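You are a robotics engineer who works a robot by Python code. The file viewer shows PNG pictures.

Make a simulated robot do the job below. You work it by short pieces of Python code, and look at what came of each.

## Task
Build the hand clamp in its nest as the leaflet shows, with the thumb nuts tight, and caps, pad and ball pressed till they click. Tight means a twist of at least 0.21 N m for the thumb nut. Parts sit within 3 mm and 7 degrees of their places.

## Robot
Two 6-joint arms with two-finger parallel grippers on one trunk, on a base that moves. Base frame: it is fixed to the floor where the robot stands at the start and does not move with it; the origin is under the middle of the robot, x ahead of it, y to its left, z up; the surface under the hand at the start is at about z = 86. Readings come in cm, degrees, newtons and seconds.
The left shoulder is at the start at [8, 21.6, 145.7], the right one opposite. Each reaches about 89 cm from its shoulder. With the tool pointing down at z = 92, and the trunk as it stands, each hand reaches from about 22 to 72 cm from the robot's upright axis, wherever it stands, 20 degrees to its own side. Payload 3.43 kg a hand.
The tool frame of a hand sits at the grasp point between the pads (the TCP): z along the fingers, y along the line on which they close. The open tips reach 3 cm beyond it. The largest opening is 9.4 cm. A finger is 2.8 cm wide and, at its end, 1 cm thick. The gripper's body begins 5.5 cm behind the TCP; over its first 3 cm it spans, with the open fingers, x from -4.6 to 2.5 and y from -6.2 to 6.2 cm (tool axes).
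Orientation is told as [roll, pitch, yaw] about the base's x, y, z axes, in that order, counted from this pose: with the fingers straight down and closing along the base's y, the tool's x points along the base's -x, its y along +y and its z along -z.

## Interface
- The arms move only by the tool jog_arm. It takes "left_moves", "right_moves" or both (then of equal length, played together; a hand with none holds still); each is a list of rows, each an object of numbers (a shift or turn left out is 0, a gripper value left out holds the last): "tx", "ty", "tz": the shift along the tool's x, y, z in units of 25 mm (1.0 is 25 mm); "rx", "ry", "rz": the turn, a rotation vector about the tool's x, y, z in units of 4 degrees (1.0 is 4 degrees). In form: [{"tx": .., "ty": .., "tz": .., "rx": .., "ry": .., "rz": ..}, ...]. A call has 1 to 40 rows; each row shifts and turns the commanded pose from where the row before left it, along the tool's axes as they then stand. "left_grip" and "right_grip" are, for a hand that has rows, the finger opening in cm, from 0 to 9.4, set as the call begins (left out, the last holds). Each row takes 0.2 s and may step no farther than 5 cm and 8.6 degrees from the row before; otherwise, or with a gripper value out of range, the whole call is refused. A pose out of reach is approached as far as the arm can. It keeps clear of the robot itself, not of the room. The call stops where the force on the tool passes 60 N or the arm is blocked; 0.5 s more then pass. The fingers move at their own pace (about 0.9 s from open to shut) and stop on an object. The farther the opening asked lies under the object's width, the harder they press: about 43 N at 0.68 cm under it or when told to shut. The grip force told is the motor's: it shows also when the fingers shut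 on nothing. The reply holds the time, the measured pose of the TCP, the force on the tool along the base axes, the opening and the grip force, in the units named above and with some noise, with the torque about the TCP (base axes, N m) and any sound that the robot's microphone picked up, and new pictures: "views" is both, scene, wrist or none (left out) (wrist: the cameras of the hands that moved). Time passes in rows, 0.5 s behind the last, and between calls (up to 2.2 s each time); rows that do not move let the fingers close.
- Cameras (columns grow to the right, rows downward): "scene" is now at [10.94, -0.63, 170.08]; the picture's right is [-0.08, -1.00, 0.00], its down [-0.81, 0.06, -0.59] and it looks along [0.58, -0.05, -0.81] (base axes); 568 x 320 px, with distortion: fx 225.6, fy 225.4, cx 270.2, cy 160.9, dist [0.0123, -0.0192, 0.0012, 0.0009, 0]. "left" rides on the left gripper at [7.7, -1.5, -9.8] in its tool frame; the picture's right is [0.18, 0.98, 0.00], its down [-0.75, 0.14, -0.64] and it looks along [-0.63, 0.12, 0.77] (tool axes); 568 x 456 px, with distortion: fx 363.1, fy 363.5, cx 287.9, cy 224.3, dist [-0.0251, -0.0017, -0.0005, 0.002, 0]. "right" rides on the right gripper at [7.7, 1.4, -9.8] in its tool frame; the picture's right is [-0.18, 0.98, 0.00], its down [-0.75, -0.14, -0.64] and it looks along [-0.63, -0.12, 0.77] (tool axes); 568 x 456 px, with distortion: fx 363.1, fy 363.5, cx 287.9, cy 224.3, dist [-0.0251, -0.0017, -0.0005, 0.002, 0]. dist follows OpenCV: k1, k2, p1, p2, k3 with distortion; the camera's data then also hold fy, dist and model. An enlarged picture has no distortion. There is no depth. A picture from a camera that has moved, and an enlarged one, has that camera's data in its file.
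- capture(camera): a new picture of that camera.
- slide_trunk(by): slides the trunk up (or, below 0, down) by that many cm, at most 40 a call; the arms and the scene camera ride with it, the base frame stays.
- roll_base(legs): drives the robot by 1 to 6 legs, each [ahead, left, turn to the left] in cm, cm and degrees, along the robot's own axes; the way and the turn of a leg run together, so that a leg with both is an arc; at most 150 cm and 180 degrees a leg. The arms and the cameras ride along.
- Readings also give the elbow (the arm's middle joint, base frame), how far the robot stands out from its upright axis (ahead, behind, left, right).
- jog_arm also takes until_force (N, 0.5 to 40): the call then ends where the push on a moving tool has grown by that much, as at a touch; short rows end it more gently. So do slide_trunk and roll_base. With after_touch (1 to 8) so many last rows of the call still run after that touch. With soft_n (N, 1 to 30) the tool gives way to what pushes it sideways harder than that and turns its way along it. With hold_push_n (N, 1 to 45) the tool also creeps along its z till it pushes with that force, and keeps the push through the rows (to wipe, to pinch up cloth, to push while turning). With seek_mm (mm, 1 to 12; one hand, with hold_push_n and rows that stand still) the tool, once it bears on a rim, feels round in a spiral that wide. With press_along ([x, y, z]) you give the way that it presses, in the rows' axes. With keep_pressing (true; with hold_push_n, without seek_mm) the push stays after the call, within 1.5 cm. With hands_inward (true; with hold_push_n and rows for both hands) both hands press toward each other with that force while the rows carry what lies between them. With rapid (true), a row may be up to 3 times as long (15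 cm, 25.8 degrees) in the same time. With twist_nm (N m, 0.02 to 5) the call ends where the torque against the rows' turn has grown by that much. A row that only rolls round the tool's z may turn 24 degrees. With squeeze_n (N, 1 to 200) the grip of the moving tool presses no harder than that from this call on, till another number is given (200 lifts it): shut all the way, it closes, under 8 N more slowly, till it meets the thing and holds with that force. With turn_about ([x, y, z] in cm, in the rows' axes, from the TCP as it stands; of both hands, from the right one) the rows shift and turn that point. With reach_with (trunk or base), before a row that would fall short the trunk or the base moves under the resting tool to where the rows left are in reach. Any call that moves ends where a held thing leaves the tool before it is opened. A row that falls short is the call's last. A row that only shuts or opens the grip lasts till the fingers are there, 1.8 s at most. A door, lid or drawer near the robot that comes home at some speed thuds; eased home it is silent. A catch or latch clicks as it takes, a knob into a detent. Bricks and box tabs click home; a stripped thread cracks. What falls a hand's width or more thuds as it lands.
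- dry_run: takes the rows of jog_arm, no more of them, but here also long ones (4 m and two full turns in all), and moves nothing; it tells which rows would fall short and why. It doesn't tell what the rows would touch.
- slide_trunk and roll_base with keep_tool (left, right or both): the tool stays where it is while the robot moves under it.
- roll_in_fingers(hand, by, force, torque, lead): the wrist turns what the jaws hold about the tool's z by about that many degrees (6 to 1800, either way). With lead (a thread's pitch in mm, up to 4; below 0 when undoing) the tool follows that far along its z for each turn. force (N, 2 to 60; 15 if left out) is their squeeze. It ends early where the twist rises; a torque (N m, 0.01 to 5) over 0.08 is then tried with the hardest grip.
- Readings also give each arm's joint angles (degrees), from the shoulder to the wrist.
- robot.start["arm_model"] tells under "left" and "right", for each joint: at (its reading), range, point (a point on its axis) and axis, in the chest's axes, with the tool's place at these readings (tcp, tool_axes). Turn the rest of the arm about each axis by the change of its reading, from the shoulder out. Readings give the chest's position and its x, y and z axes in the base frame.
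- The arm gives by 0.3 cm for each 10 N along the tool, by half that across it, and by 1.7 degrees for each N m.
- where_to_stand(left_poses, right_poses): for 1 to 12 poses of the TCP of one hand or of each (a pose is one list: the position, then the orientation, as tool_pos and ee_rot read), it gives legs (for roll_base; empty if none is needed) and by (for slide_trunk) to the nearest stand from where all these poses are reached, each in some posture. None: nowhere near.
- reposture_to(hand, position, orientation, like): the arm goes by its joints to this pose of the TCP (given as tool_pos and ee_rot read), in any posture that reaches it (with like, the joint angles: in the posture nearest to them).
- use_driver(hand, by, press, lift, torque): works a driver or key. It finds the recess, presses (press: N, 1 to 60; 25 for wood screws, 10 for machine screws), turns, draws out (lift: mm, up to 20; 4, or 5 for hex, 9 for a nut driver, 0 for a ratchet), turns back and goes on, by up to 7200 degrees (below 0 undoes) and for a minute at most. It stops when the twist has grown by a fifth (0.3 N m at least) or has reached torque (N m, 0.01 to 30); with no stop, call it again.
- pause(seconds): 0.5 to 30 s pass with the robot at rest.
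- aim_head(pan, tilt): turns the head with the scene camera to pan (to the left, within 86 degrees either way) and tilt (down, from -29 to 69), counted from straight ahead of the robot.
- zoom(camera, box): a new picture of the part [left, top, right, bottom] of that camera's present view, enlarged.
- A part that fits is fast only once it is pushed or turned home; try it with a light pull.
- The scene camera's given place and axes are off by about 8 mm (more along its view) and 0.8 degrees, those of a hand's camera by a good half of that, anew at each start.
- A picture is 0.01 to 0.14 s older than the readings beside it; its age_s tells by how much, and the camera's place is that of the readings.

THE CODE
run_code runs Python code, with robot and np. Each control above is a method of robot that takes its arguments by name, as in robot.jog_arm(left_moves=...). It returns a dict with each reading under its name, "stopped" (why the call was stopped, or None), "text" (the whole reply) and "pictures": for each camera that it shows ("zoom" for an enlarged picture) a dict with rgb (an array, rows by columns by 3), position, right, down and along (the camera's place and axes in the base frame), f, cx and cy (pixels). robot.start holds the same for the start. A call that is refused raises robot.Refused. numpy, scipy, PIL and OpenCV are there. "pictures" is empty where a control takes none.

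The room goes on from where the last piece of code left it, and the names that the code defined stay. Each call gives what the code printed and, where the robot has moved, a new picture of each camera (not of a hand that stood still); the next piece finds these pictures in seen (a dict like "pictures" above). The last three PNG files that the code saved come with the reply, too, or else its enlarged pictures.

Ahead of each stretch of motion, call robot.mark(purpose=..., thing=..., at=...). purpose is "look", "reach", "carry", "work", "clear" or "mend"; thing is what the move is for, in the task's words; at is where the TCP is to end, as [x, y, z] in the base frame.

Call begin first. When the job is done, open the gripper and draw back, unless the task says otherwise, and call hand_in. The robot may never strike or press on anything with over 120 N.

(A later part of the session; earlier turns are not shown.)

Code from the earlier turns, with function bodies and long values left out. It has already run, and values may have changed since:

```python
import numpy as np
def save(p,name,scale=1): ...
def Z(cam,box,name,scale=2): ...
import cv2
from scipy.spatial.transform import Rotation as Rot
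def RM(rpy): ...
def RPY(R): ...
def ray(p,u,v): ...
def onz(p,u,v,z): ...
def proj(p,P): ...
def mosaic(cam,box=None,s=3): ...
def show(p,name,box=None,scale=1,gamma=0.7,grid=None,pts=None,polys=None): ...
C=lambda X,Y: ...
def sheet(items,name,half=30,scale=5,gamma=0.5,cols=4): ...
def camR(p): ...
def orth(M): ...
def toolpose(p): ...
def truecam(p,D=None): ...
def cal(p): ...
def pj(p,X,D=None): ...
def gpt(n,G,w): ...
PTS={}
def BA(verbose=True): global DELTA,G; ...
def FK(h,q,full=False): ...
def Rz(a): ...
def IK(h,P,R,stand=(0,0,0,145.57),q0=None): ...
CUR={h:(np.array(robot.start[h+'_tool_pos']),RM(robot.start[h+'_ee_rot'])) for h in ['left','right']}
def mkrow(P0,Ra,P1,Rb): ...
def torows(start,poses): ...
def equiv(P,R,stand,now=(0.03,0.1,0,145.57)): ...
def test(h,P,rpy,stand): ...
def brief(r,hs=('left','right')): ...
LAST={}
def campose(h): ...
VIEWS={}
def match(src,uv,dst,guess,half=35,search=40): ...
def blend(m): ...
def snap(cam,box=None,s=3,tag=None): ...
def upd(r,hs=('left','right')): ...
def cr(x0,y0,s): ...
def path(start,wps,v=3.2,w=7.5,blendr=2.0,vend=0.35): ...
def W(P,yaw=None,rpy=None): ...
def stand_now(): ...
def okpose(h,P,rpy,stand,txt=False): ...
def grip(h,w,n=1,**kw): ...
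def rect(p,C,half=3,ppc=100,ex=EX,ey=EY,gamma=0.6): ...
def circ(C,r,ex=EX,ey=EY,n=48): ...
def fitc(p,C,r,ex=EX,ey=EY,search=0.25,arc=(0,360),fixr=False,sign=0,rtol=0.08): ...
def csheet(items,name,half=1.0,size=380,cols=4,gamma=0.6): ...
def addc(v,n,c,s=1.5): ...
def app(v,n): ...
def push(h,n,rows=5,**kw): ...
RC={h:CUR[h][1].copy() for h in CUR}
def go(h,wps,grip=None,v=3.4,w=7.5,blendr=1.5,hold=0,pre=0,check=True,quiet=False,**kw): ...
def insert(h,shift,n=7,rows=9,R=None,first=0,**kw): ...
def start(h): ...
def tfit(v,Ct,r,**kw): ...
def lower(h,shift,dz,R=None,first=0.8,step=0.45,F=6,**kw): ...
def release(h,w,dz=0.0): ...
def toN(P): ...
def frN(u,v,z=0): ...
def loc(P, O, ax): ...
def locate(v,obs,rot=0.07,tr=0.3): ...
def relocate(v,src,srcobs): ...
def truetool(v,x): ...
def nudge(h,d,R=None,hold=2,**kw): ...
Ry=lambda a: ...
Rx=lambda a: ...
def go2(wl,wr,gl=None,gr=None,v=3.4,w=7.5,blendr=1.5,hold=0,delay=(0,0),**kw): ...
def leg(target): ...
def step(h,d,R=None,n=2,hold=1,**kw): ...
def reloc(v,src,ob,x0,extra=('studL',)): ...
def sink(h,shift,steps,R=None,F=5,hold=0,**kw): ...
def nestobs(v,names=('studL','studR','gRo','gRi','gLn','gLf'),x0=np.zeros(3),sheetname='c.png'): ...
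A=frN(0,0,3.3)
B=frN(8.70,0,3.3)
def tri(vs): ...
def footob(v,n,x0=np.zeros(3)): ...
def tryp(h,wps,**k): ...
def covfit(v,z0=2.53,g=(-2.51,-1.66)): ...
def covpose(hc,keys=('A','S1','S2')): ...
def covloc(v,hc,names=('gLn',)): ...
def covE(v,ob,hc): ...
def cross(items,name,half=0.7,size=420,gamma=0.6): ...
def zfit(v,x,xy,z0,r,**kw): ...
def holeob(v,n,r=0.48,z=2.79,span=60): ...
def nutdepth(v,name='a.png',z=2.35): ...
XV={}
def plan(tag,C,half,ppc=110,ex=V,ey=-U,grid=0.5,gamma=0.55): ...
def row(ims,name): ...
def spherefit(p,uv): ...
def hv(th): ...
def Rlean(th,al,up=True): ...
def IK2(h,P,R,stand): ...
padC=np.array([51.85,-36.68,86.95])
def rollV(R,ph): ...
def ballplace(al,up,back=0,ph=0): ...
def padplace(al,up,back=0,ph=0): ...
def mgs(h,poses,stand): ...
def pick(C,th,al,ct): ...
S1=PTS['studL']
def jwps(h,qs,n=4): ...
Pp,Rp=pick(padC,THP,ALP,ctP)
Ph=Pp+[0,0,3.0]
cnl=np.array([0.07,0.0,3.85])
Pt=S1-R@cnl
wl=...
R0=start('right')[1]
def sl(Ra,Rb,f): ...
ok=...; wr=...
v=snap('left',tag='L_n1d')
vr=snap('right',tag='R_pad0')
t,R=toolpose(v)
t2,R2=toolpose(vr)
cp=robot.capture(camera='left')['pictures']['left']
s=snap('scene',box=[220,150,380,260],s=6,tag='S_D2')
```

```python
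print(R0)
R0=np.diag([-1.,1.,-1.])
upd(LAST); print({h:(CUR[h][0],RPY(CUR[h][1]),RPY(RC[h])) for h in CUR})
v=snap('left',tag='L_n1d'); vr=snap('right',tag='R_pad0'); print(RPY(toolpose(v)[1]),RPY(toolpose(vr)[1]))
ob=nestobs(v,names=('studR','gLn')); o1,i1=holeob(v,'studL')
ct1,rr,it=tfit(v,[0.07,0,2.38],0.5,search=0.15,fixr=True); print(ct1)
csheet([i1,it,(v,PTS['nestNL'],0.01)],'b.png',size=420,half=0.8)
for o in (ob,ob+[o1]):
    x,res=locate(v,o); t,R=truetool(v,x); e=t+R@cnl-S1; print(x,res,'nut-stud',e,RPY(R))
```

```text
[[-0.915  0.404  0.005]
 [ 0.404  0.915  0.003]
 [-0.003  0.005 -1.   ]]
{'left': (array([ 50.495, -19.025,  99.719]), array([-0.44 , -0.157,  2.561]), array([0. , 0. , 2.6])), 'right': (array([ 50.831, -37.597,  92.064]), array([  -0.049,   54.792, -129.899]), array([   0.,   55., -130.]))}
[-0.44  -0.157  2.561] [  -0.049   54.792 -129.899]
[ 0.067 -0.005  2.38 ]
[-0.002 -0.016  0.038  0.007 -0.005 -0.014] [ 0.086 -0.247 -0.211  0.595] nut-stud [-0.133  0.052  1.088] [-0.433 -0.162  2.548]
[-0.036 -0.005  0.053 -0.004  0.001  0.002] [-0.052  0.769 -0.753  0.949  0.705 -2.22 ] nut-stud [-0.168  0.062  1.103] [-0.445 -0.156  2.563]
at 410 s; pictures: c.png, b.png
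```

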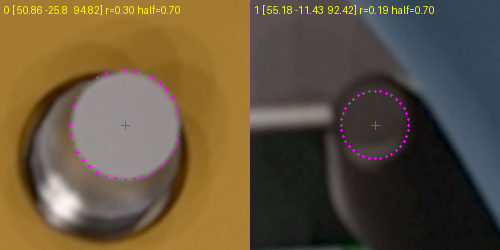

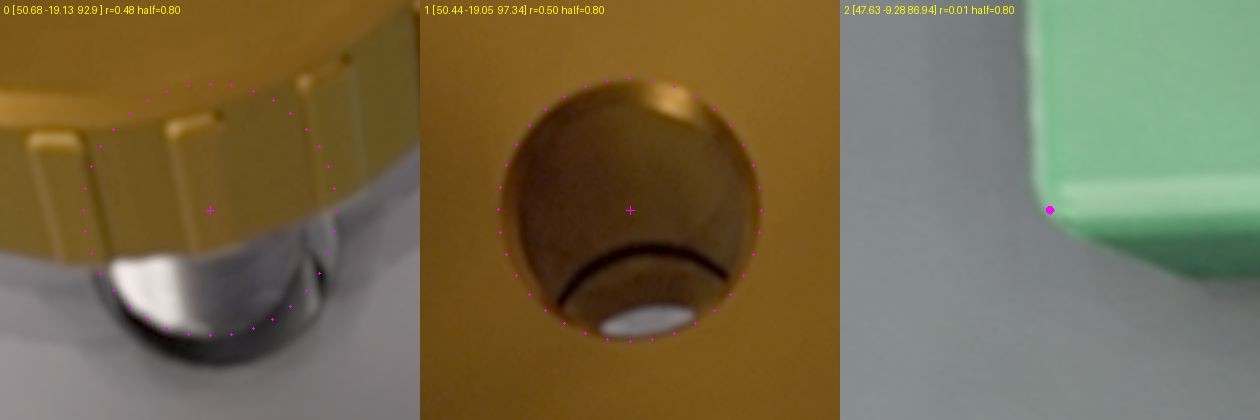

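```python
r=step('left',[0.09,-0.04,-0.68],R=RM([0.15,0.05,2.6]),n=2,hold=1)
v=snap('left',tag='L_n1e')
ob=nestobs(v,names=('studR','gLn')); x,res=locate(v,ob); t,R=truetool(v,x); e=t+R@cnl-S1; print(x,res,'nut-stud',e,RPY(R))
cross([(v,np.r_[S1[:2],92.9]-x[:3],0.48),(v,PTS['nestNL']-x[:3],0.01)],'b.png')
```

```text
t=410.9 stopped=None
 left: pos [50.71, -19.05, 98.95] rot [0.3, 0.3, 2.7] F [0.1, -0.1, -0.6] T [0.0, 0.05, 0.02] w 2.91 gf 24.9 q [-46.2, 13.5, 0.0, 90.6, 0.1, -104.5, 51.9]
 base [13.28, -6.69, -3.0] chest [13.12, -7.15, 149.84]
 left joints allow a turn about the tool's z of: [220.0, -120.0]
 moved [ 0.229  0.026 -0.703]
[-0.118 -0.111  0.083  0.012 -0.007 -0.023] [ 0.106 -0.415 -0.3    0.969] nut-stud [-0.054  0.03   0.431] [0.289 0.304 2.692]
at 411 s; pictures: scene, left, c.png, b.png
```

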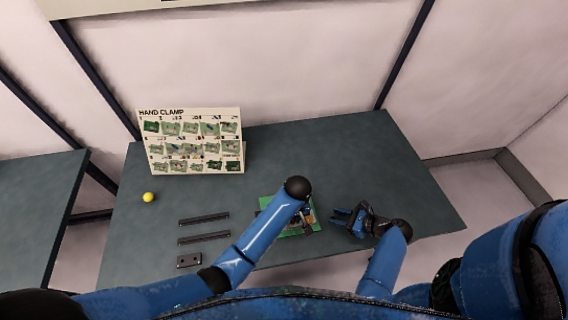

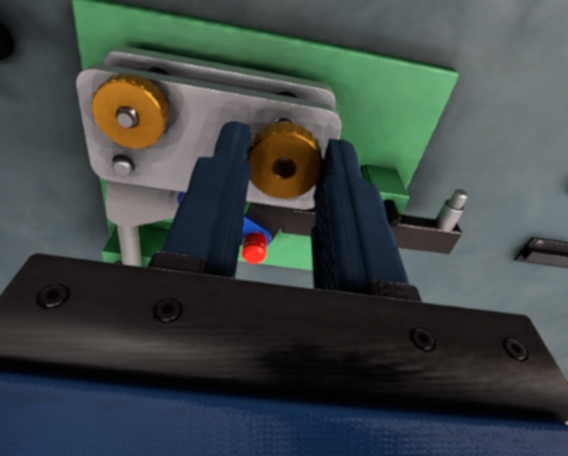

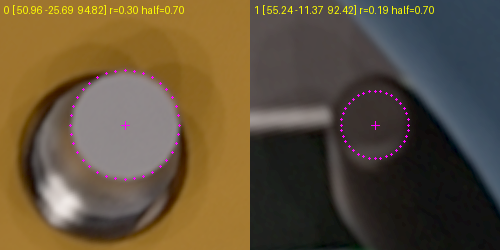

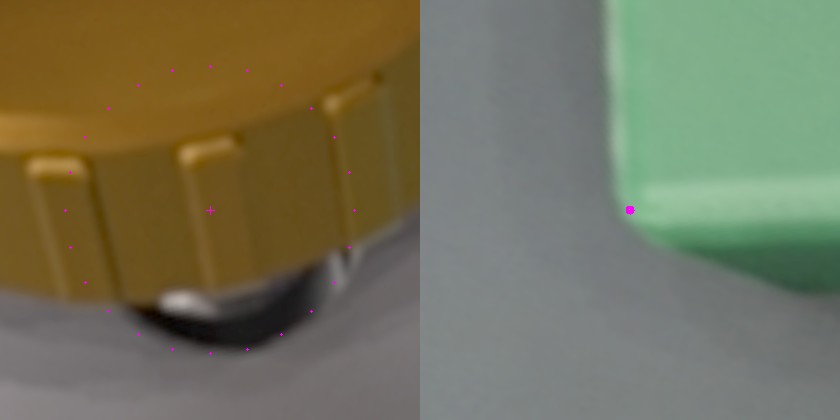

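```python
r=sink('left',[0.025,-0.015],[0.2,0.15,0.15,0.2,0.3,0.3,0.3,0.2,0.2,0.2],R=RM([0,0,2.6]),F=4,hold=1)
v=snap('left',tag='L_n1f')
ob=nestobs(v,names=('studR','gLn')); x,res=locate(v,ob); t,R=truetool(v,x); e=t+R@cnl-S1; print(x,res,'nut-stud',e,RPY(R))
def nutdepthL(v,name='a.png',z=2.38):
    ch,rh,it3=tfit(v,[0.03,0,z],0.5,search=0.2,fixr=True)
    ct2,rr2,it2=tfit(v,[0.03,0,z],1.455,search=0.25,fixr=True)
    cs_,rr,it=tfit(v,ct2,0.3,search=0.45,fixr=True,sign=-1); print('nut top',ch,ct2,'stud top on that plane',cs_,'stud above nut',round((ct2[0]-cs_[0])/0.63,3))
    csheet([it,it2],name,size=450)
nutdepthL(v)
```

```text
t=413.5 stopped=stopped in row 10 (left hand): the force on the tool changed by as much as was asked; the commanded pose now lies on the row's line, as far along as the tool got
 left: pos [50.75, -18.99, 97.31] rot [-0.1, 0.0, 2.7] F [0.7, -0.2, 0.4] T [0.06, 0.0, 0.03] w 2.91 gf 25.0 q [-46.1, 13.0, 0.0, 88.2, 0.1, -101.1, 51.9]
 base [13.28, -6.69, -3.0] chest [13.09, -7.14, 149.83]
 left joints allow a turn about the tool's z of: [220.0, -120.0] | stopped in row 10 (left hand): the force on the tool changed by as much as was asked; the commanded pose now lies on the row's line, as far along as the tool got
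 now [ 50.78  -19.051  97.336] moved [ 0.056 -0.052 -1.679]
[-0.137 -0.066  0.042  0.016 -0.009 -0.026] [ 0.126 -0.451 -0.33   1.07 ] nut-stud [ 0.008 -0.003 -1.29 ] [-0.116 -0.051  2.679]
nut top [ 0.087 -0.009  2.38 ] [ 0.068 -0.016  2.38 ] stud top on that plane [ 0.175 -0.021  2.38 ] stud above nut -0.171
at 413 s; pictures: scene, left, c.png, a.png
```

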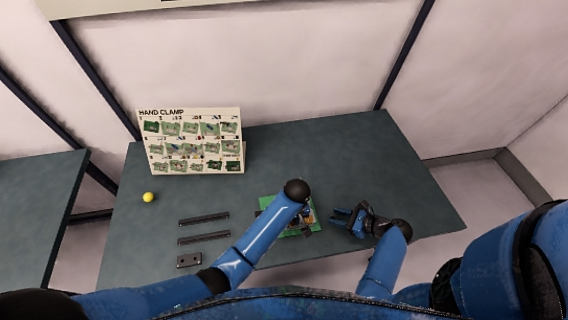

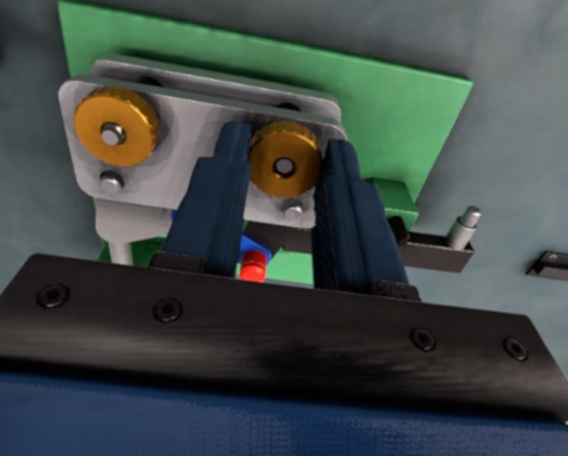

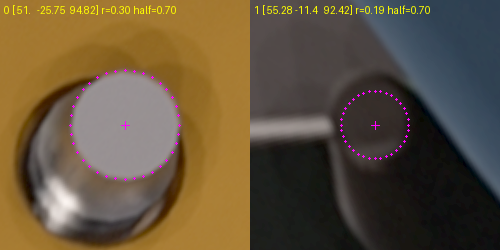

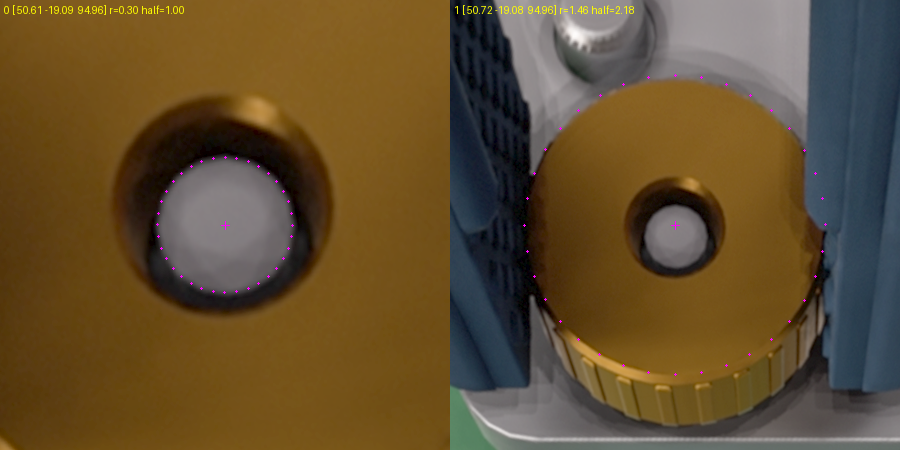

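```python
robot.mark(purpose="work",thing="thumb nut",at=[50.6,-19.1,96.8])
rows=[{'tx':0}]*2+[{'rz':2.0}]+[{'rz':4.5}]*11
print(robot.dry_run(left_moves=rows)['text'][:200])
r=robot.jog_arm(left_moves=rows,hold_push_n=5,twist_nm=0.15,turn_about=[0.07,0,0]); upd(r,('left',)); RC['left']=RM([0,0,r['left_ee_rot'][2]]); brief(r,('left',))
v=snap('left',tag='L_n1g'); nutdepthL(v); show(v,'b.png',scale=0.7)
```

```text
every row is in reach
t=416.7 stopped=None
 left: pos [50.53, -19.07, 97.2] rot [0.0, -0.1, 156.7] F [-1.4, 3.7, 4.3] T [0.06, 0.07, 0.04] w 2.88 gf 24.6 q [-46.4, 13.0, 0.0, 88.0, 0.0, -101.3, -153.8]
 base [13.28, -6.69, -3.0] chest [13.04, -7.01, 149.69]
 left joints allow a turn about the tool's z of: [10.0, -320.0]
nut top [ 0.078 -0.003  2.38 ] [ 0.06  -0.013  2.38 ] stud top on that plane [ 0.13  -0.017  2.38 ] stud above nut -0.11
at 417 s; pictures: scene, left, a.png, b.png
```

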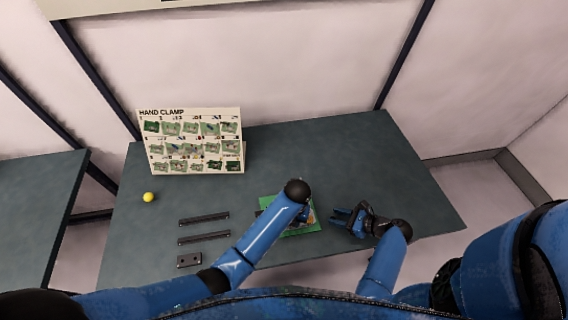

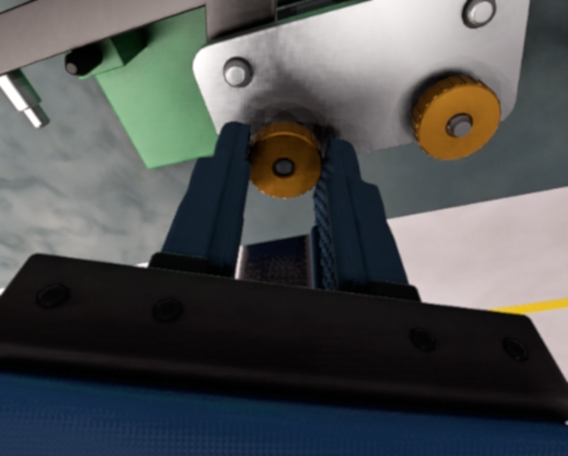

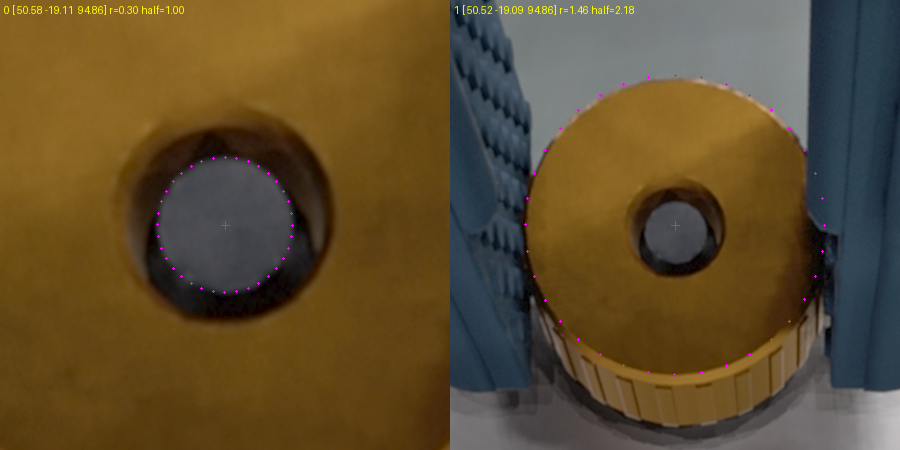

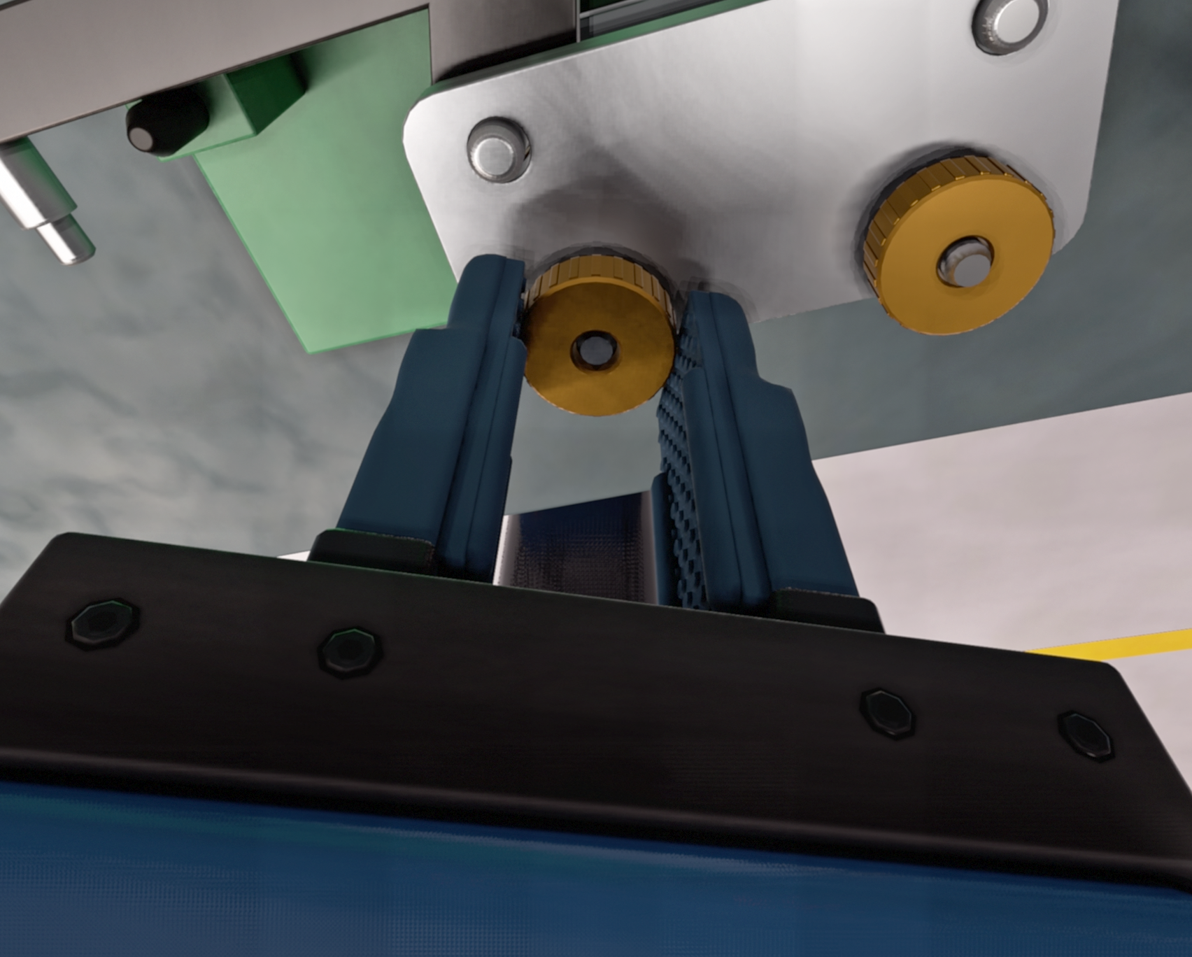

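```python
def back(h,d=(0,0,0),deg=300):
    Rt=CUR[h][1]; dt=Rt.T@np.array(d,float)/2.5; n=int(np.ceil(deg/23.5))
    rows=[{'tx':0},{'tx':float(dt[0]),'ty':float(dt[1]),'tz':float(dt[2]),'rz':-1.0}]+[{'rz':-(deg-4)/4/n}]*n
    tx=robot.dry_run(**{h+'_moves':rows})['text']; assert 'every row is in reach' in tx,tx
    r=robot.jog_arm(**{h+'_moves':rows,h+'_grip':3.8}); upd(r,(h,)); RC[h]=RM([0,0,r[h+'_ee_rot'][2]]); brief(r,(h,)); return r
def fwd(h,deg=300,tw=0.12):
    n=int(np.ceil(deg/23.5)); rows=[{'tx':0}]+[{'rz':deg/4/n,'tz':0.125*deg/360/n/2.5}]*n
    tx=robot.dry_run(**{h+'_moves':rows})['text']; assert 'every row is in reach' in tx,tx
    r=robot.jog_arm(**{h+'_moves':rows,h+'_grip':0},squeeze_n=15,twist_nm=tw); upd(r,(h,)); RC[h]=RM([0,0,r[h+'_ee_rot'][2]]); brief(r,(h,)); return r
r=back('left',(0.044,0.027,0.1))
v=snap('left',tag='L_n1h'); nutdepthL(v); show(v,'b.png',scale=0.7)
```

```text
t=420.6 stopped=None
 left: pos [50.62, -19.13, 97.29] rot [-0.1, 0.0, 96.8] F [0.0, -0.7, -0.3] T [-0.02, -0.02, 0.0] w 3.81 gf 0.1 q [-46.3, 12.9, 0.0, 88.1, 0.0, -100.8, 146.1]
 base [13.28, -6.69, -3.0] chest [13.14, -7.06, 149.79]
 left joints allow a turn about the tool's z of: [310.0, -20.0]
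nut top [-0.081  0.04   2.38 ] [-0.093  0.034  2.38 ] stud top on that plane [-0.031  0.032  2.38 ] stud above nut -0.098
at 421 s; pictures: scene, left, a.png, b.png
```

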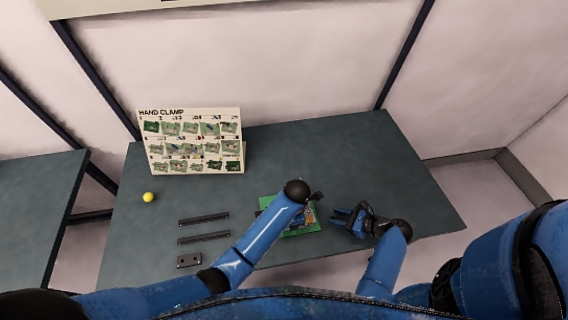

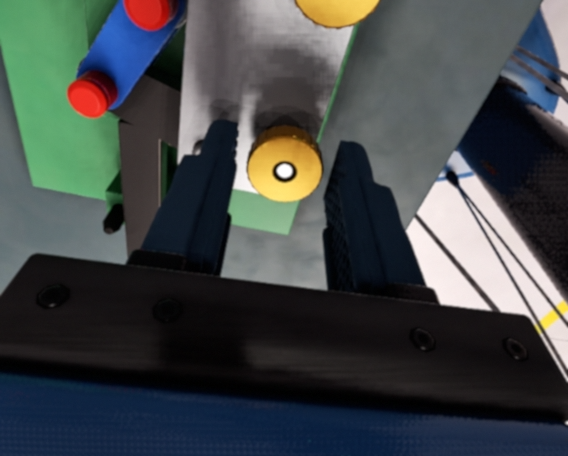

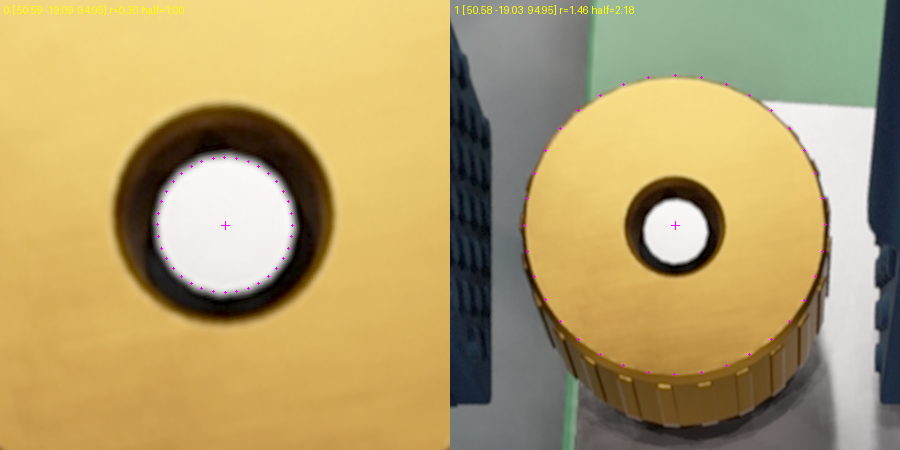

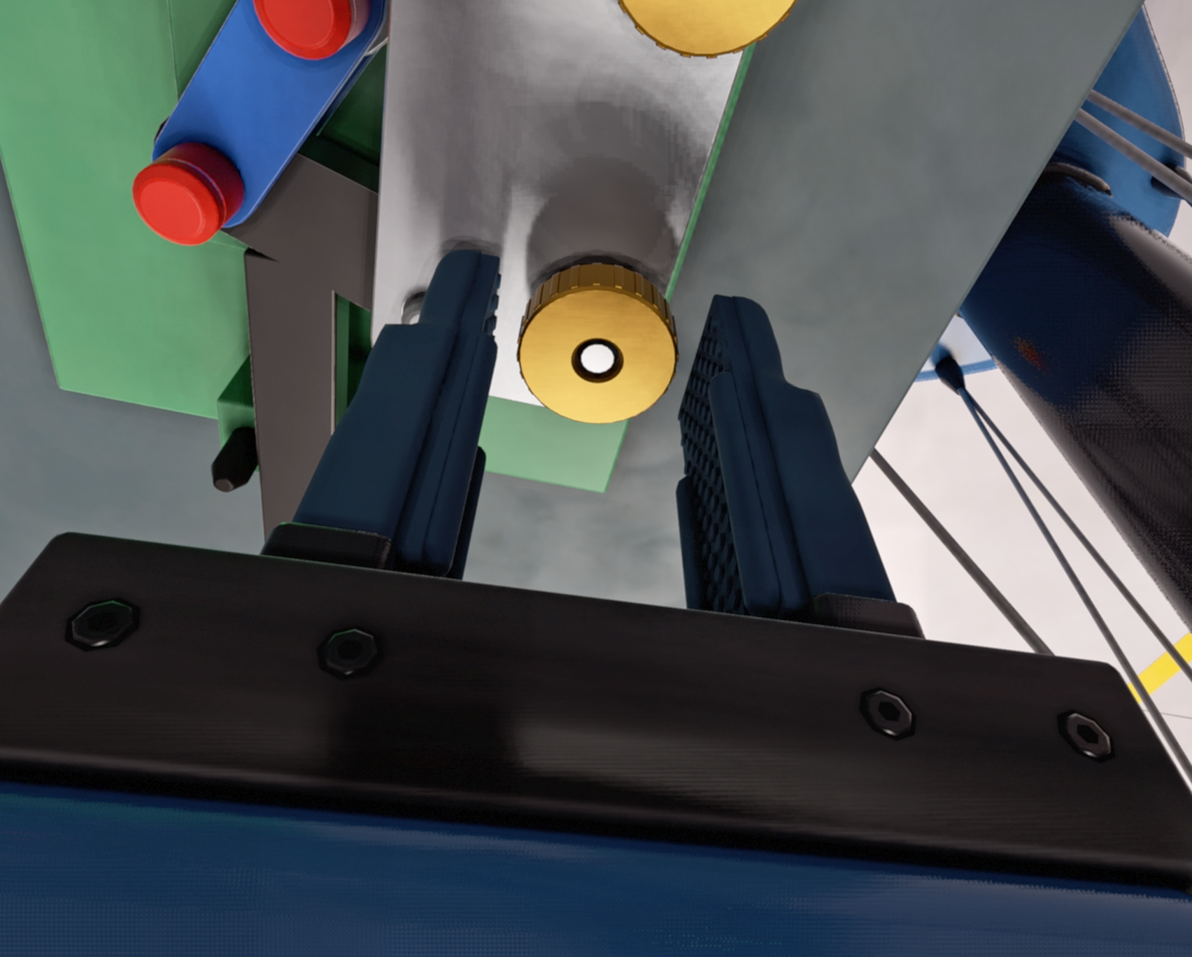

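```python
def fwd(h,deg=300,tw=0.12,d=(0,0)):
    n=int(np.ceil(deg/23.5)); rows=[{'tx':0},{'tx':d[0]/2.5,'ty':d[1]/2.5,'rz':1.5}]+[{'rz':(deg-6)/4/n}]*n
    tx=robot.dry_run(**{h+'_moves':rows})['text']; assert 'every row is in reach' in tx,tx
    r=robot.jog_arm(**{h+'_moves':rows,h+'_grip':0},squeeze_n=15,twist_nm=tw); upd(r,(h,)); RC[h]=RM([0,0,r[h+'_ee_rot'][2]]); brief(r,(h,)); return r
r=fwd('left',d=(-0.08,0.03))
v=snap('left',tag='L_n1i'); nutdepthL(v)
```

```text
t=425.0 stopped=None
 left: pos [50.6, -19.1, 97.25] rot [-0.1, -0.1, 156.3] F [-1.2, -0.8, 0.7] T [-0.04, 0.03, 0.02] w 2.72 gf 12.5 q [-46.2, 13.0, 0.0, 87.9, 0.0, -101.0, -154.3]
 base [13.28, -6.69, -3.0] chest [13.14, -7.11, 149.78]
 left joints allow a turn about the tool's z of: [10.0, -320.0]
nut top [-0.065 -0.002  2.38 ] [-0.087 -0.007  2.38 ] stud top on that plane [-0.078 -0.003  2.38 ] stud above nut -0.015
at 425 s; pictures: scene, left, a.png
```

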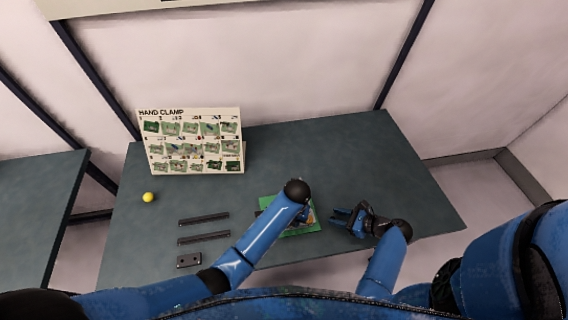

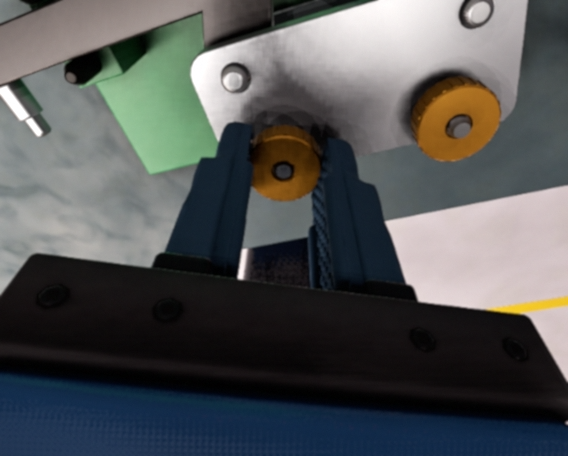

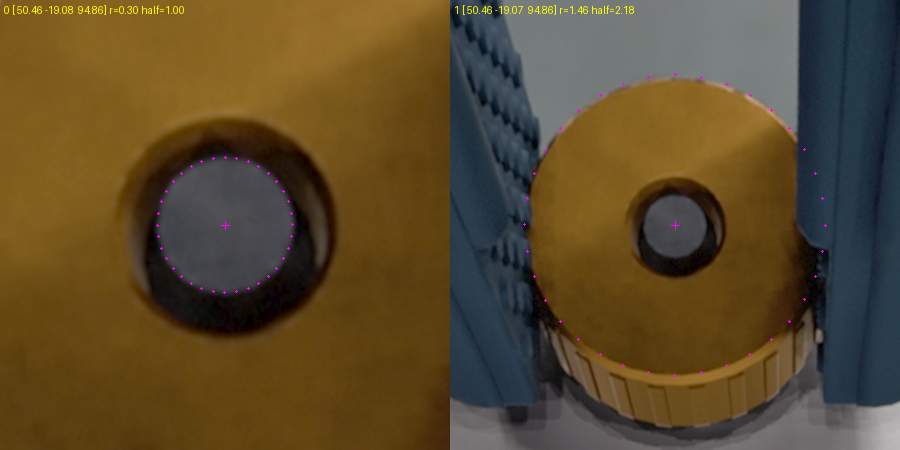

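```python
def depthL(v):
    ct2,_,it2=tfit(v,[-0.03,0,2.4],1.455,search=0.3,fixr=True); cs_,_,it=tfit(v,ct2,0.3,search=0.45,fixr=True,sign=-1); return (ct2[0]-cs_[0])/0.63,ct2,[it,it2]
for i in range(3):
    r=back('left',(0,0,-0.1))
    v=snap('left',box=[190,90,380,242],s=3,tag='tmp'); dp,ct2,its=depthL(v); print('open',round(dp,3),ct2)
    if dp>0.27 or np.linalg.norm(ct2[:2])>0.25: break
    r=fwd('left',d=(0.4*ct2[0],0.6*ct2[1]))
    v=snap('left',box=[190,90,380,242],s=3,tag='tmp'); dp,ct2,its=depthL(v); print('after',round(dp,3),ct2)
    if r['stopped']: break
csheet(its,'a.png',size=450)
```

```text
t=428.8 stopped=None
 left: pos [50.67, -19.09, 97.24] rot [0.2, 0.2, 96.5] F [0.6, -0.2, -0.7] T [-0.01, 0.04, -0.01] w 3.84 gf 0.1 q [-46.1, 13.0, 0.0, 87.9, 0.2, -100.8, 145.7]
 base [13.28, -6.69, -3.0] chest [13.14, -7.03, 149.79]
 left joints allow a turn about the tool's z of: [310.0, -20.0]
open 0.003 [-0.07  0.07  2.4 ]
t=433.3 stopped=None
 left: pos [50.63, -19.13, 97.14] rot [-0.1, 0.0, 156.2] F [2.1, -0.9, 0.2] T [-0.02, -0.02, 0.03] w 2.91 gf 11.9 q [-46.4, 12.8, 0.0, 88.0, -0.1, -100.7, -154.5]
 base [13.29, -6.69, -3.0] chest [13.08, -7.13, 149.83]
 left joints allow a turn about the tool's z of: [10.0, -320.0]
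after 0.091 [-0.097 -0.007  2.4  ]
t=437.0 stopped=None
 left: pos [50.59, -19.0, 96.91] rot [-0.2, 0.0, 96.7] F [0.4, -0.4, 0.2] T [0.0, 0.01, 0.01] w 3.83 gf 0.1 q [-46.2, 12.8, 0.0, 87.9, -0.1, -100.5, 146.0]
 base [13.28, -6.69, -3.0] chest [13.12, -7.04, 149.8]
 left joints allow a turn about the tool's z of: [310.0, -20.0]
open 0.124 [-0.01   0.064  2.4  ]
t=441.2 stopped=None
 left: pos [50.61, -19.18, 96.87] rot [0.0, 0.1, 156.1] F [2.5, -1.5, 0.3] T [-0.03, 0.01, 0.05] w 2.77 gf 12.7 q [-46.4, 12.8, 0.0, 87.7, -0.1, -100.3, -154.4]
 base [13.28, -6.69, -3.0] chest [13.17, -7.12, 149.74]
 left joints allow a turn about the tool's z of: [10.0, -320.0]
after 0.223 [-0.139  0.009  2.4  ]
t=445.1 stopped=None
 left: pos [50.6, -19.01, 96.87] rot [-0.1, 0.1, 96.6] F [0.4, -0.1, 0.4] T [0.01, -0.02, 0.0] w 3.8 gf 0.2 q [-46.3, 12.7, 0.0, 87.9, 0.0, -100.4, 146.0]
 base [13.28, -6.69, -3.0] chest [13.14, -7.25, 149.79]
 left joints allow a turn about the tool's z of: [310.0, -20.0]
open 0.216 [-0.035 -0.044  2.4  ]
t=449.3 stopped=None
 left: pos [50.5, -19.09, 96.89] rot [0.1, 0.0, 156.1] F [-1.1, -3.3, -0.1] T [-0.04, 0.03, 0.04] w 2.89 gf 12.9 q [-46.2, 12.7, 0.0, 87.6, 0.1, -100.3, -154.5]
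 base [13.28, -6.69, -3.0] chest [13.03, -7.16, 149.64]
 left joints allow a turn about the tool's z of: [10.0, -320.0]
after -0.127 [-0.052  0.     2.4  ]
at 449 s; pictures: scene, left, a.png
```

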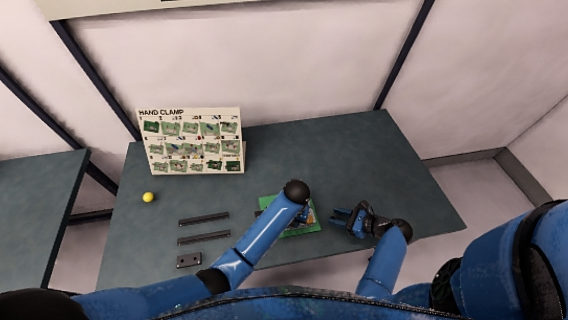

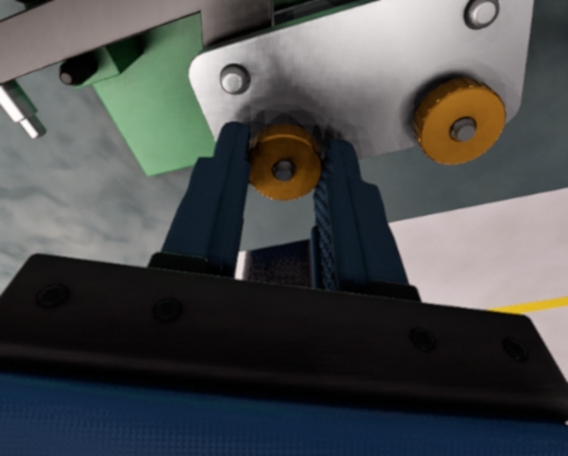

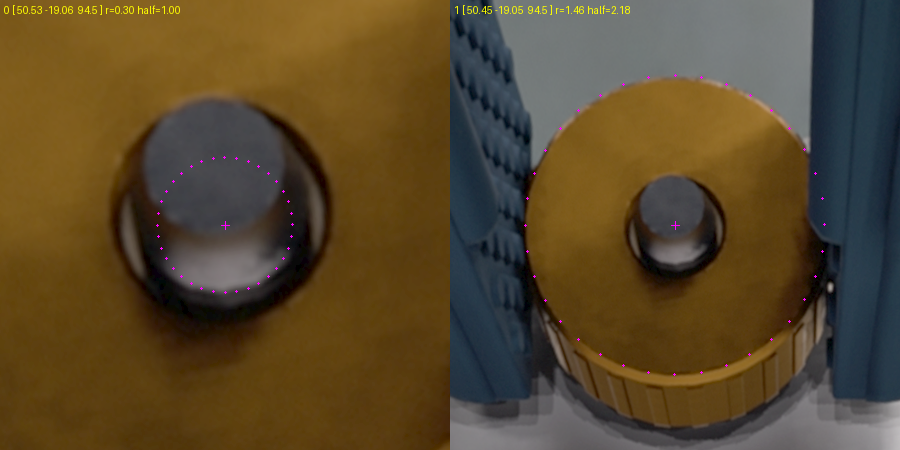

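```python
r=robot.roll_in_fingers(hand='left',by=720,force=15,torque=0.3,lead=1.25); upd(r,('left',)); RC['left']=RM([0,0,r['left_ee_rot'][2]]); brief(r,('left',)); print(r['text'][-200:])
v=snap('left',tag='L_n1j'); nutdepthL(v); show(v,'b.png',scale=0.7)
```

```text
t=486.9 stopped=the twist at the wrist rose to the torque asked for
 left: pos [50.54, -19.14, 96.65] rot [-0.2, 0.0, -178.0] F [0.8, -0.5, 0.0] T [-0.01, 0.02, -0.03] w 4.48 gf 0.0 q [-46.4, 13.0, 0.0, 87.1, 0.0, -100.3, -128.5]
 base [13.28, -6.69, -3.0] chest [13.12, -7.14, 149.74]
 fingers rolled: 331.0 | strokes: 4 | stopped: the twist at the wrist rose to the torque asked for
[0.9985, -0.0546, -0.0002], [0.0546, 0.9985, 0.0001], [0.0002, -0.0001, 1.0]]
head pan, tilt: [-4.5, 54.1]
fingers rolled: 331.0
strokes: 4
stopped: the twist at the wrist rose to the torque asked for
nut top [-0.056 -0.003  2.38 ] [-0.059 -0.003  2.38 ] stud top on that plane [0.065 0.01  2.38 ] stud above nut -0.196
at 487 s; pictures: scene, left, a.png, b.png
```

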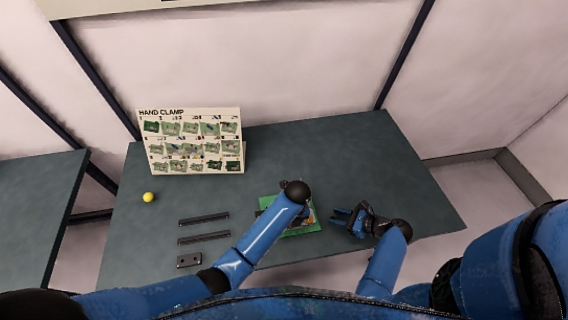

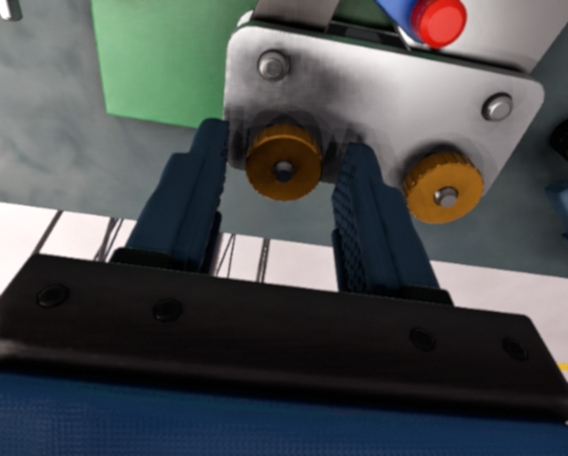

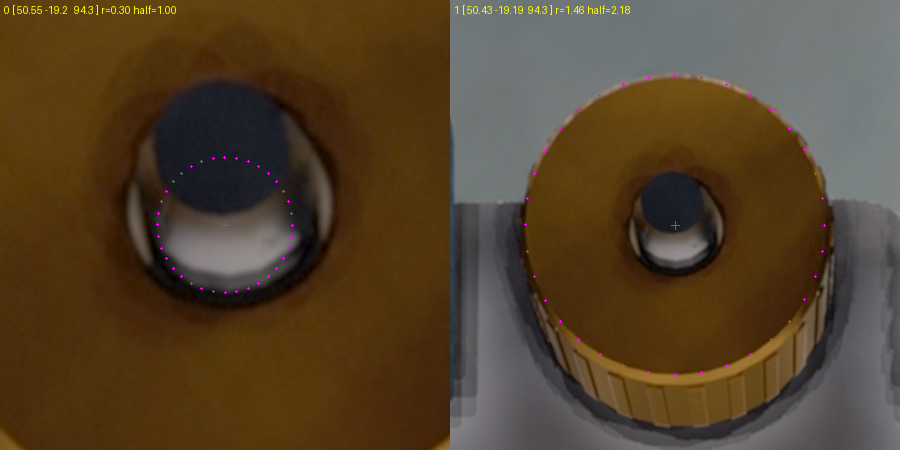

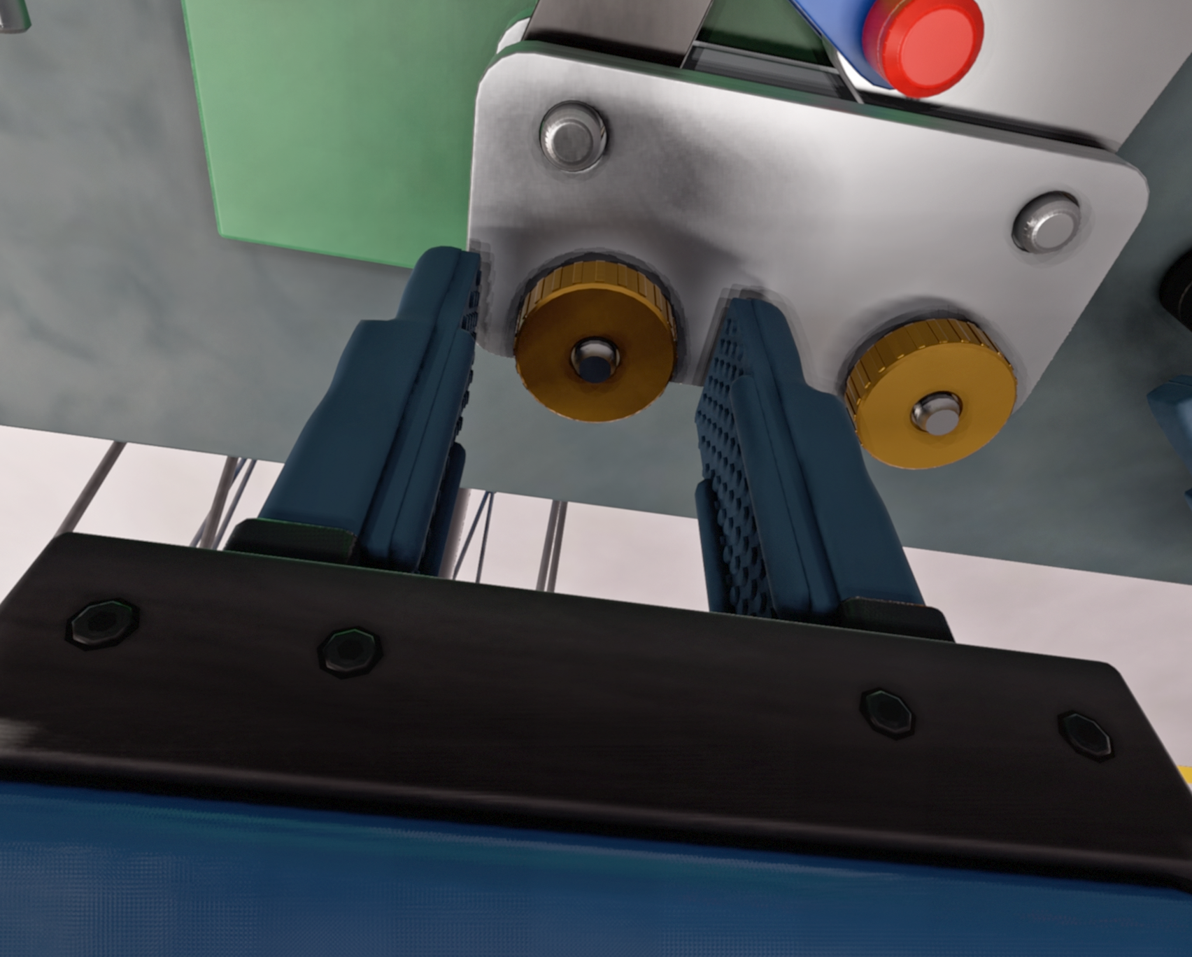

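```python
upd(LAST)
vr=snap('right',tag='R_pad1'); t,R=toolpose(vr)
c,rr,sc=fitc(vr,padC+[0,0,0.95],1.0,search=0.3,rtol=0.05,sign=-1); co,ro,_=fitc(vr,c-[0,0,0.18],1.18,search=0.15,rtol=0.05,arc=(0,160)); print(c,rr,co,ro)
# triangulate the top with two earlier views
L_=[(vr,np.zeros(6),c)]; its=[(vr,c,rr),(vr,co,ro)]
for tag in ('R_s2b','R_n2h'):
    q=VIEWS[tag]; cq,rq,_=fitc(q,padC+[0,0,0.95],1.0,search=0.3,rtol=0.05,sign=-1); L_.append((q,XV[tag],cq)); its.append((q,cq,rq)); print(tag,cq,rq)
print(tri(L_),tri(L_[1:]))
q=VIEWS['R_s2b']; X,r_,it=zfit(q,XV['R_s2b'],tri(L_)[0][:2],86.0,1.18,search=0.3,fixr=True,arc=(60,170)); print('foot',X); its.append(it)
csheet(its,'a.png',gamma=0.35,cols=5,size=330)
s=snap('scene',box=[125,175,175,220],s=6,tag='S_ball2'); im=s['rgb'].astype(int)
def yellow(p):
    im=p['rgb'].astype(int); m=((im[...,0]>60)&(im[...,1]>55)&(im[...,2]<0.62*im[...,1])&(im[...,1]>0.8*im[...,0])).astype(np.uint8)
    cs_,_=cv2.findContours(m,cv2.RETR_EXTERNAL,cv2.CHAIN_APPROX_NONE); return max(cs_,key=len)[:,0,:].astype(float)
o,d,ang=spherefit(s,yellow(s)); k=(87.4-o[2])/d[2]; print('ball',o+k*d,k*np.sin(ang))
o1_,d1_,a1_=spherefit(VIEWS['S_ball'],yellow(VIEWS['S_ball'])); print(tri([(s,np.zeros(6),o+k*d),(VIEWS['S_ball'],np.zeros(6),o1_+100*d1_)]) if 0 else o1_+d1_*(87.4-o1_[2])/d1_[2])
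```

```text
[ 51.862 -36.585  87.9  ] 0.9468002860883524 [ 51.866 -36.597  87.72 ] 1.1896060258295402
R_s2b [ 51.934 -36.568  87.9  ] 0.9526521487959952
R_n2h [ 51.877 -36.635  87.9  ] 0.9519765397341259
(array([ 51.839, -36.618,  87.996]), [0.01, 0.059, 0.057]) (array([ 51.463, -36.111,  88.856]), [0.053, 0.053])
foot [ 51.806 -36.641  86.13 ]
ball [71.884 37.801 87.4  ] 1.9610175544307133
[71.805 37.871 87.4  ]
at 487 s; pictures: a.png
```

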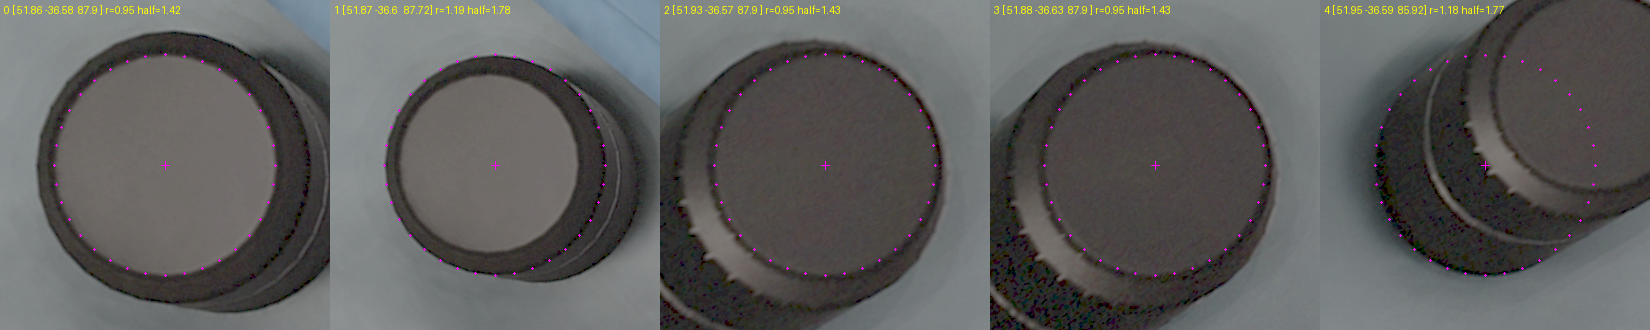

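```python
q=VIEWS['R_cv1']; t,R=toolpose(q); o,Rc=truecam(q)
for uv in [(518,449),(589,612),(566,688),(470,562),(555,712)]:
    d=R.T@(Rc@np.array([(uv[0]-q['cx'])/q['f'],(uv[1]-q['cy'])/q['f'],1])); ot=R.T@(o-t); k=(-3.75-ot[1])/d[1]; print(uv,ot+k*d)
o,d,ang=spherefit(s,yellow(s)); k=(87.85-o[2])/d[2]; ballC=o+k*d; print('ball',ballC,k*np.sin(ang))
ALB=60; ctB=np.array([-0.25,0,2.0]); Pb,Rb_=pick(ballC,58,ALB,ctB); print(Pb)
st=stand_now(); print(IK2('left',Pb,Rb_,st),IK2('left',Pb+[0,0,3.5],Rb_,st))
P0,Ra=start('left')
ok=None
for pts in ([[54,-5,101.5,.1],[63,20,100.5,.6],[68.5,33.5,96.5,.97]],[[54,-5,101.0,.05],[62,20,100.0,.7],[68.5,33.5,96.5,1]],[[52,-2,101.0,.2],[60,20,100.0,.8],[68.5,33.5,96.5,1]]):
    wl=[(np.array([P0[0],P0[1],100.3]),Ra)]+[(np.array(p_[:3],float),sl(Ra,Rb_,p_[3])) for p_ in pts]+[(Pb+[0,0,4.6],Rb_),(Pb+[0,0,3.6],Rb_)]
    tx=tryp('left',wl,blendr=1.2); print(tx)
    if 'every row is in reach' in tx: ok=wl; break
def sweep(h,wps,w=3.3,blendr=1.2,every=2):
    sy=1.4 if h=='right' else -1.5
    for P_,R_ in path(start(h),wps,3.4,7.5,blendr)[::-every][::-1]:
        tips=[P_+R_@[a,b,3.17] for a in (-1.4,1.4) for b in (-w,w)]; body=[P_+R_@[a,b,-5.5] for a in (-4.6,2.5) for b in (-6.2,6.2)]; cam=P_+R_@[7.7,sy,-9.8]
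        print(np.round(P_,1),'low tip',np.round(min(tips,key=lambda a:a[2]),1),'low body',np.round(min(body,key=lambda a:a[2]),1),'far body',np.round(max(body,key=lambda a:a[0]),0),'cam',np.round(cam,0))
if ok: sweep('left',wl,4.2)
```

```text
(518, 449) [ 1.345 -3.75   2.964]
(589, 612) [-1.356 -3.75   3.028]
(566, 688) [-1.39  -3.75   1.372]
(470, 562) [ 1.224 -3.75   0.547]
(555, 712) [-1.317 -3.75   0.812]
ball [71.63  37.562 87.85 ] 1.9508546332302206
[70.778 36.2   89.067]
(array([ 13.558,  13.635,   0.   ,  52.768, -70.664, -42.657, -86.838]), np.float64(6.198675436227258e-14), np.float64(32.76778299660913)) (array([ 13.557,  10.275,   0.   ,  64.417, -62.839, -45.944, -97.749]), np.float64(1.0280546688010507e-08), np.float64(44.416994350899856))
every row is in reach
[ 50.6 -19.   99.9] low tip [ 52.1 -23.1  96.8] low body [ 53.3 -25.1 105.4] far body [ 53. -25. 105.] cam [ 58. -17. 110.]
[ 52.  -13.  100.8] low tip [ 51.1 -17.2  97.5] low body [ 47.7 -19.7 106. ] far body [ 55. -19. 106.] cam [ 59. -11. 111.]
[ 53.6  -6.7 101.4] low tip [ 52.9 -10.9  97.9] low body [ 49.3 -13.7 106.2] far body [ 56. -13. 107.] cam [ 60.  -5. 112.]
[ 55.6  -0.6 101.3] low tip [55.6 -4.6 97.6] low body [ 51.5  -8.1 105.3] far body [ 58.  -7. 107.] cam [ 61.   1. 112.]
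[ 57.8   5.6 101.1] low tip [58.7  1.9 97.2] low body [ 54.2  -2.6 104.1] far body [ 61.  -1. 106.] cam [ 62.   7. 113.]
[ 60.   11.7 100.8] low tip [61.8  8.4 96.8] low body [ 57.    3.  102.9] far body [ 63.   5. 106.] cam [ 62.  13. 113.]
[ 62.2  17.9 100.6] low tip [64.8 15.1 96.6] low body [ 60.    8.7 101.8] far body [ 65.  12. 106.] cam [ 63.  18. 113.]
[64.5 23.8 99.4] low tip [67.9 21.7 95.7] low body [63.4 14.4 99.6] far body [ 68.  17. 104.] cam [ 64.  23. 112.]
[66.9 29.6 97.6] low tip [71.1 28.4 94.3] low body [67.2 20.2 97. ] far body [ 70.  23. 103.] cam [ 64.  28. 110.]
[69.6 34.8 95.1] low tip [74.2 34.2 92.3] low body [71.  25.5 93.9] far body [ 73.  29. 100.] cam [ 66.  32. 107.]
[70.8 36.2 92.7] low tip [68.3 40.2 89.9] low body [61.8 33.5 91.4] far body [74. 30. 98.] cam [ 67.  33. 104.]
at 487 s; pictures: scene
```

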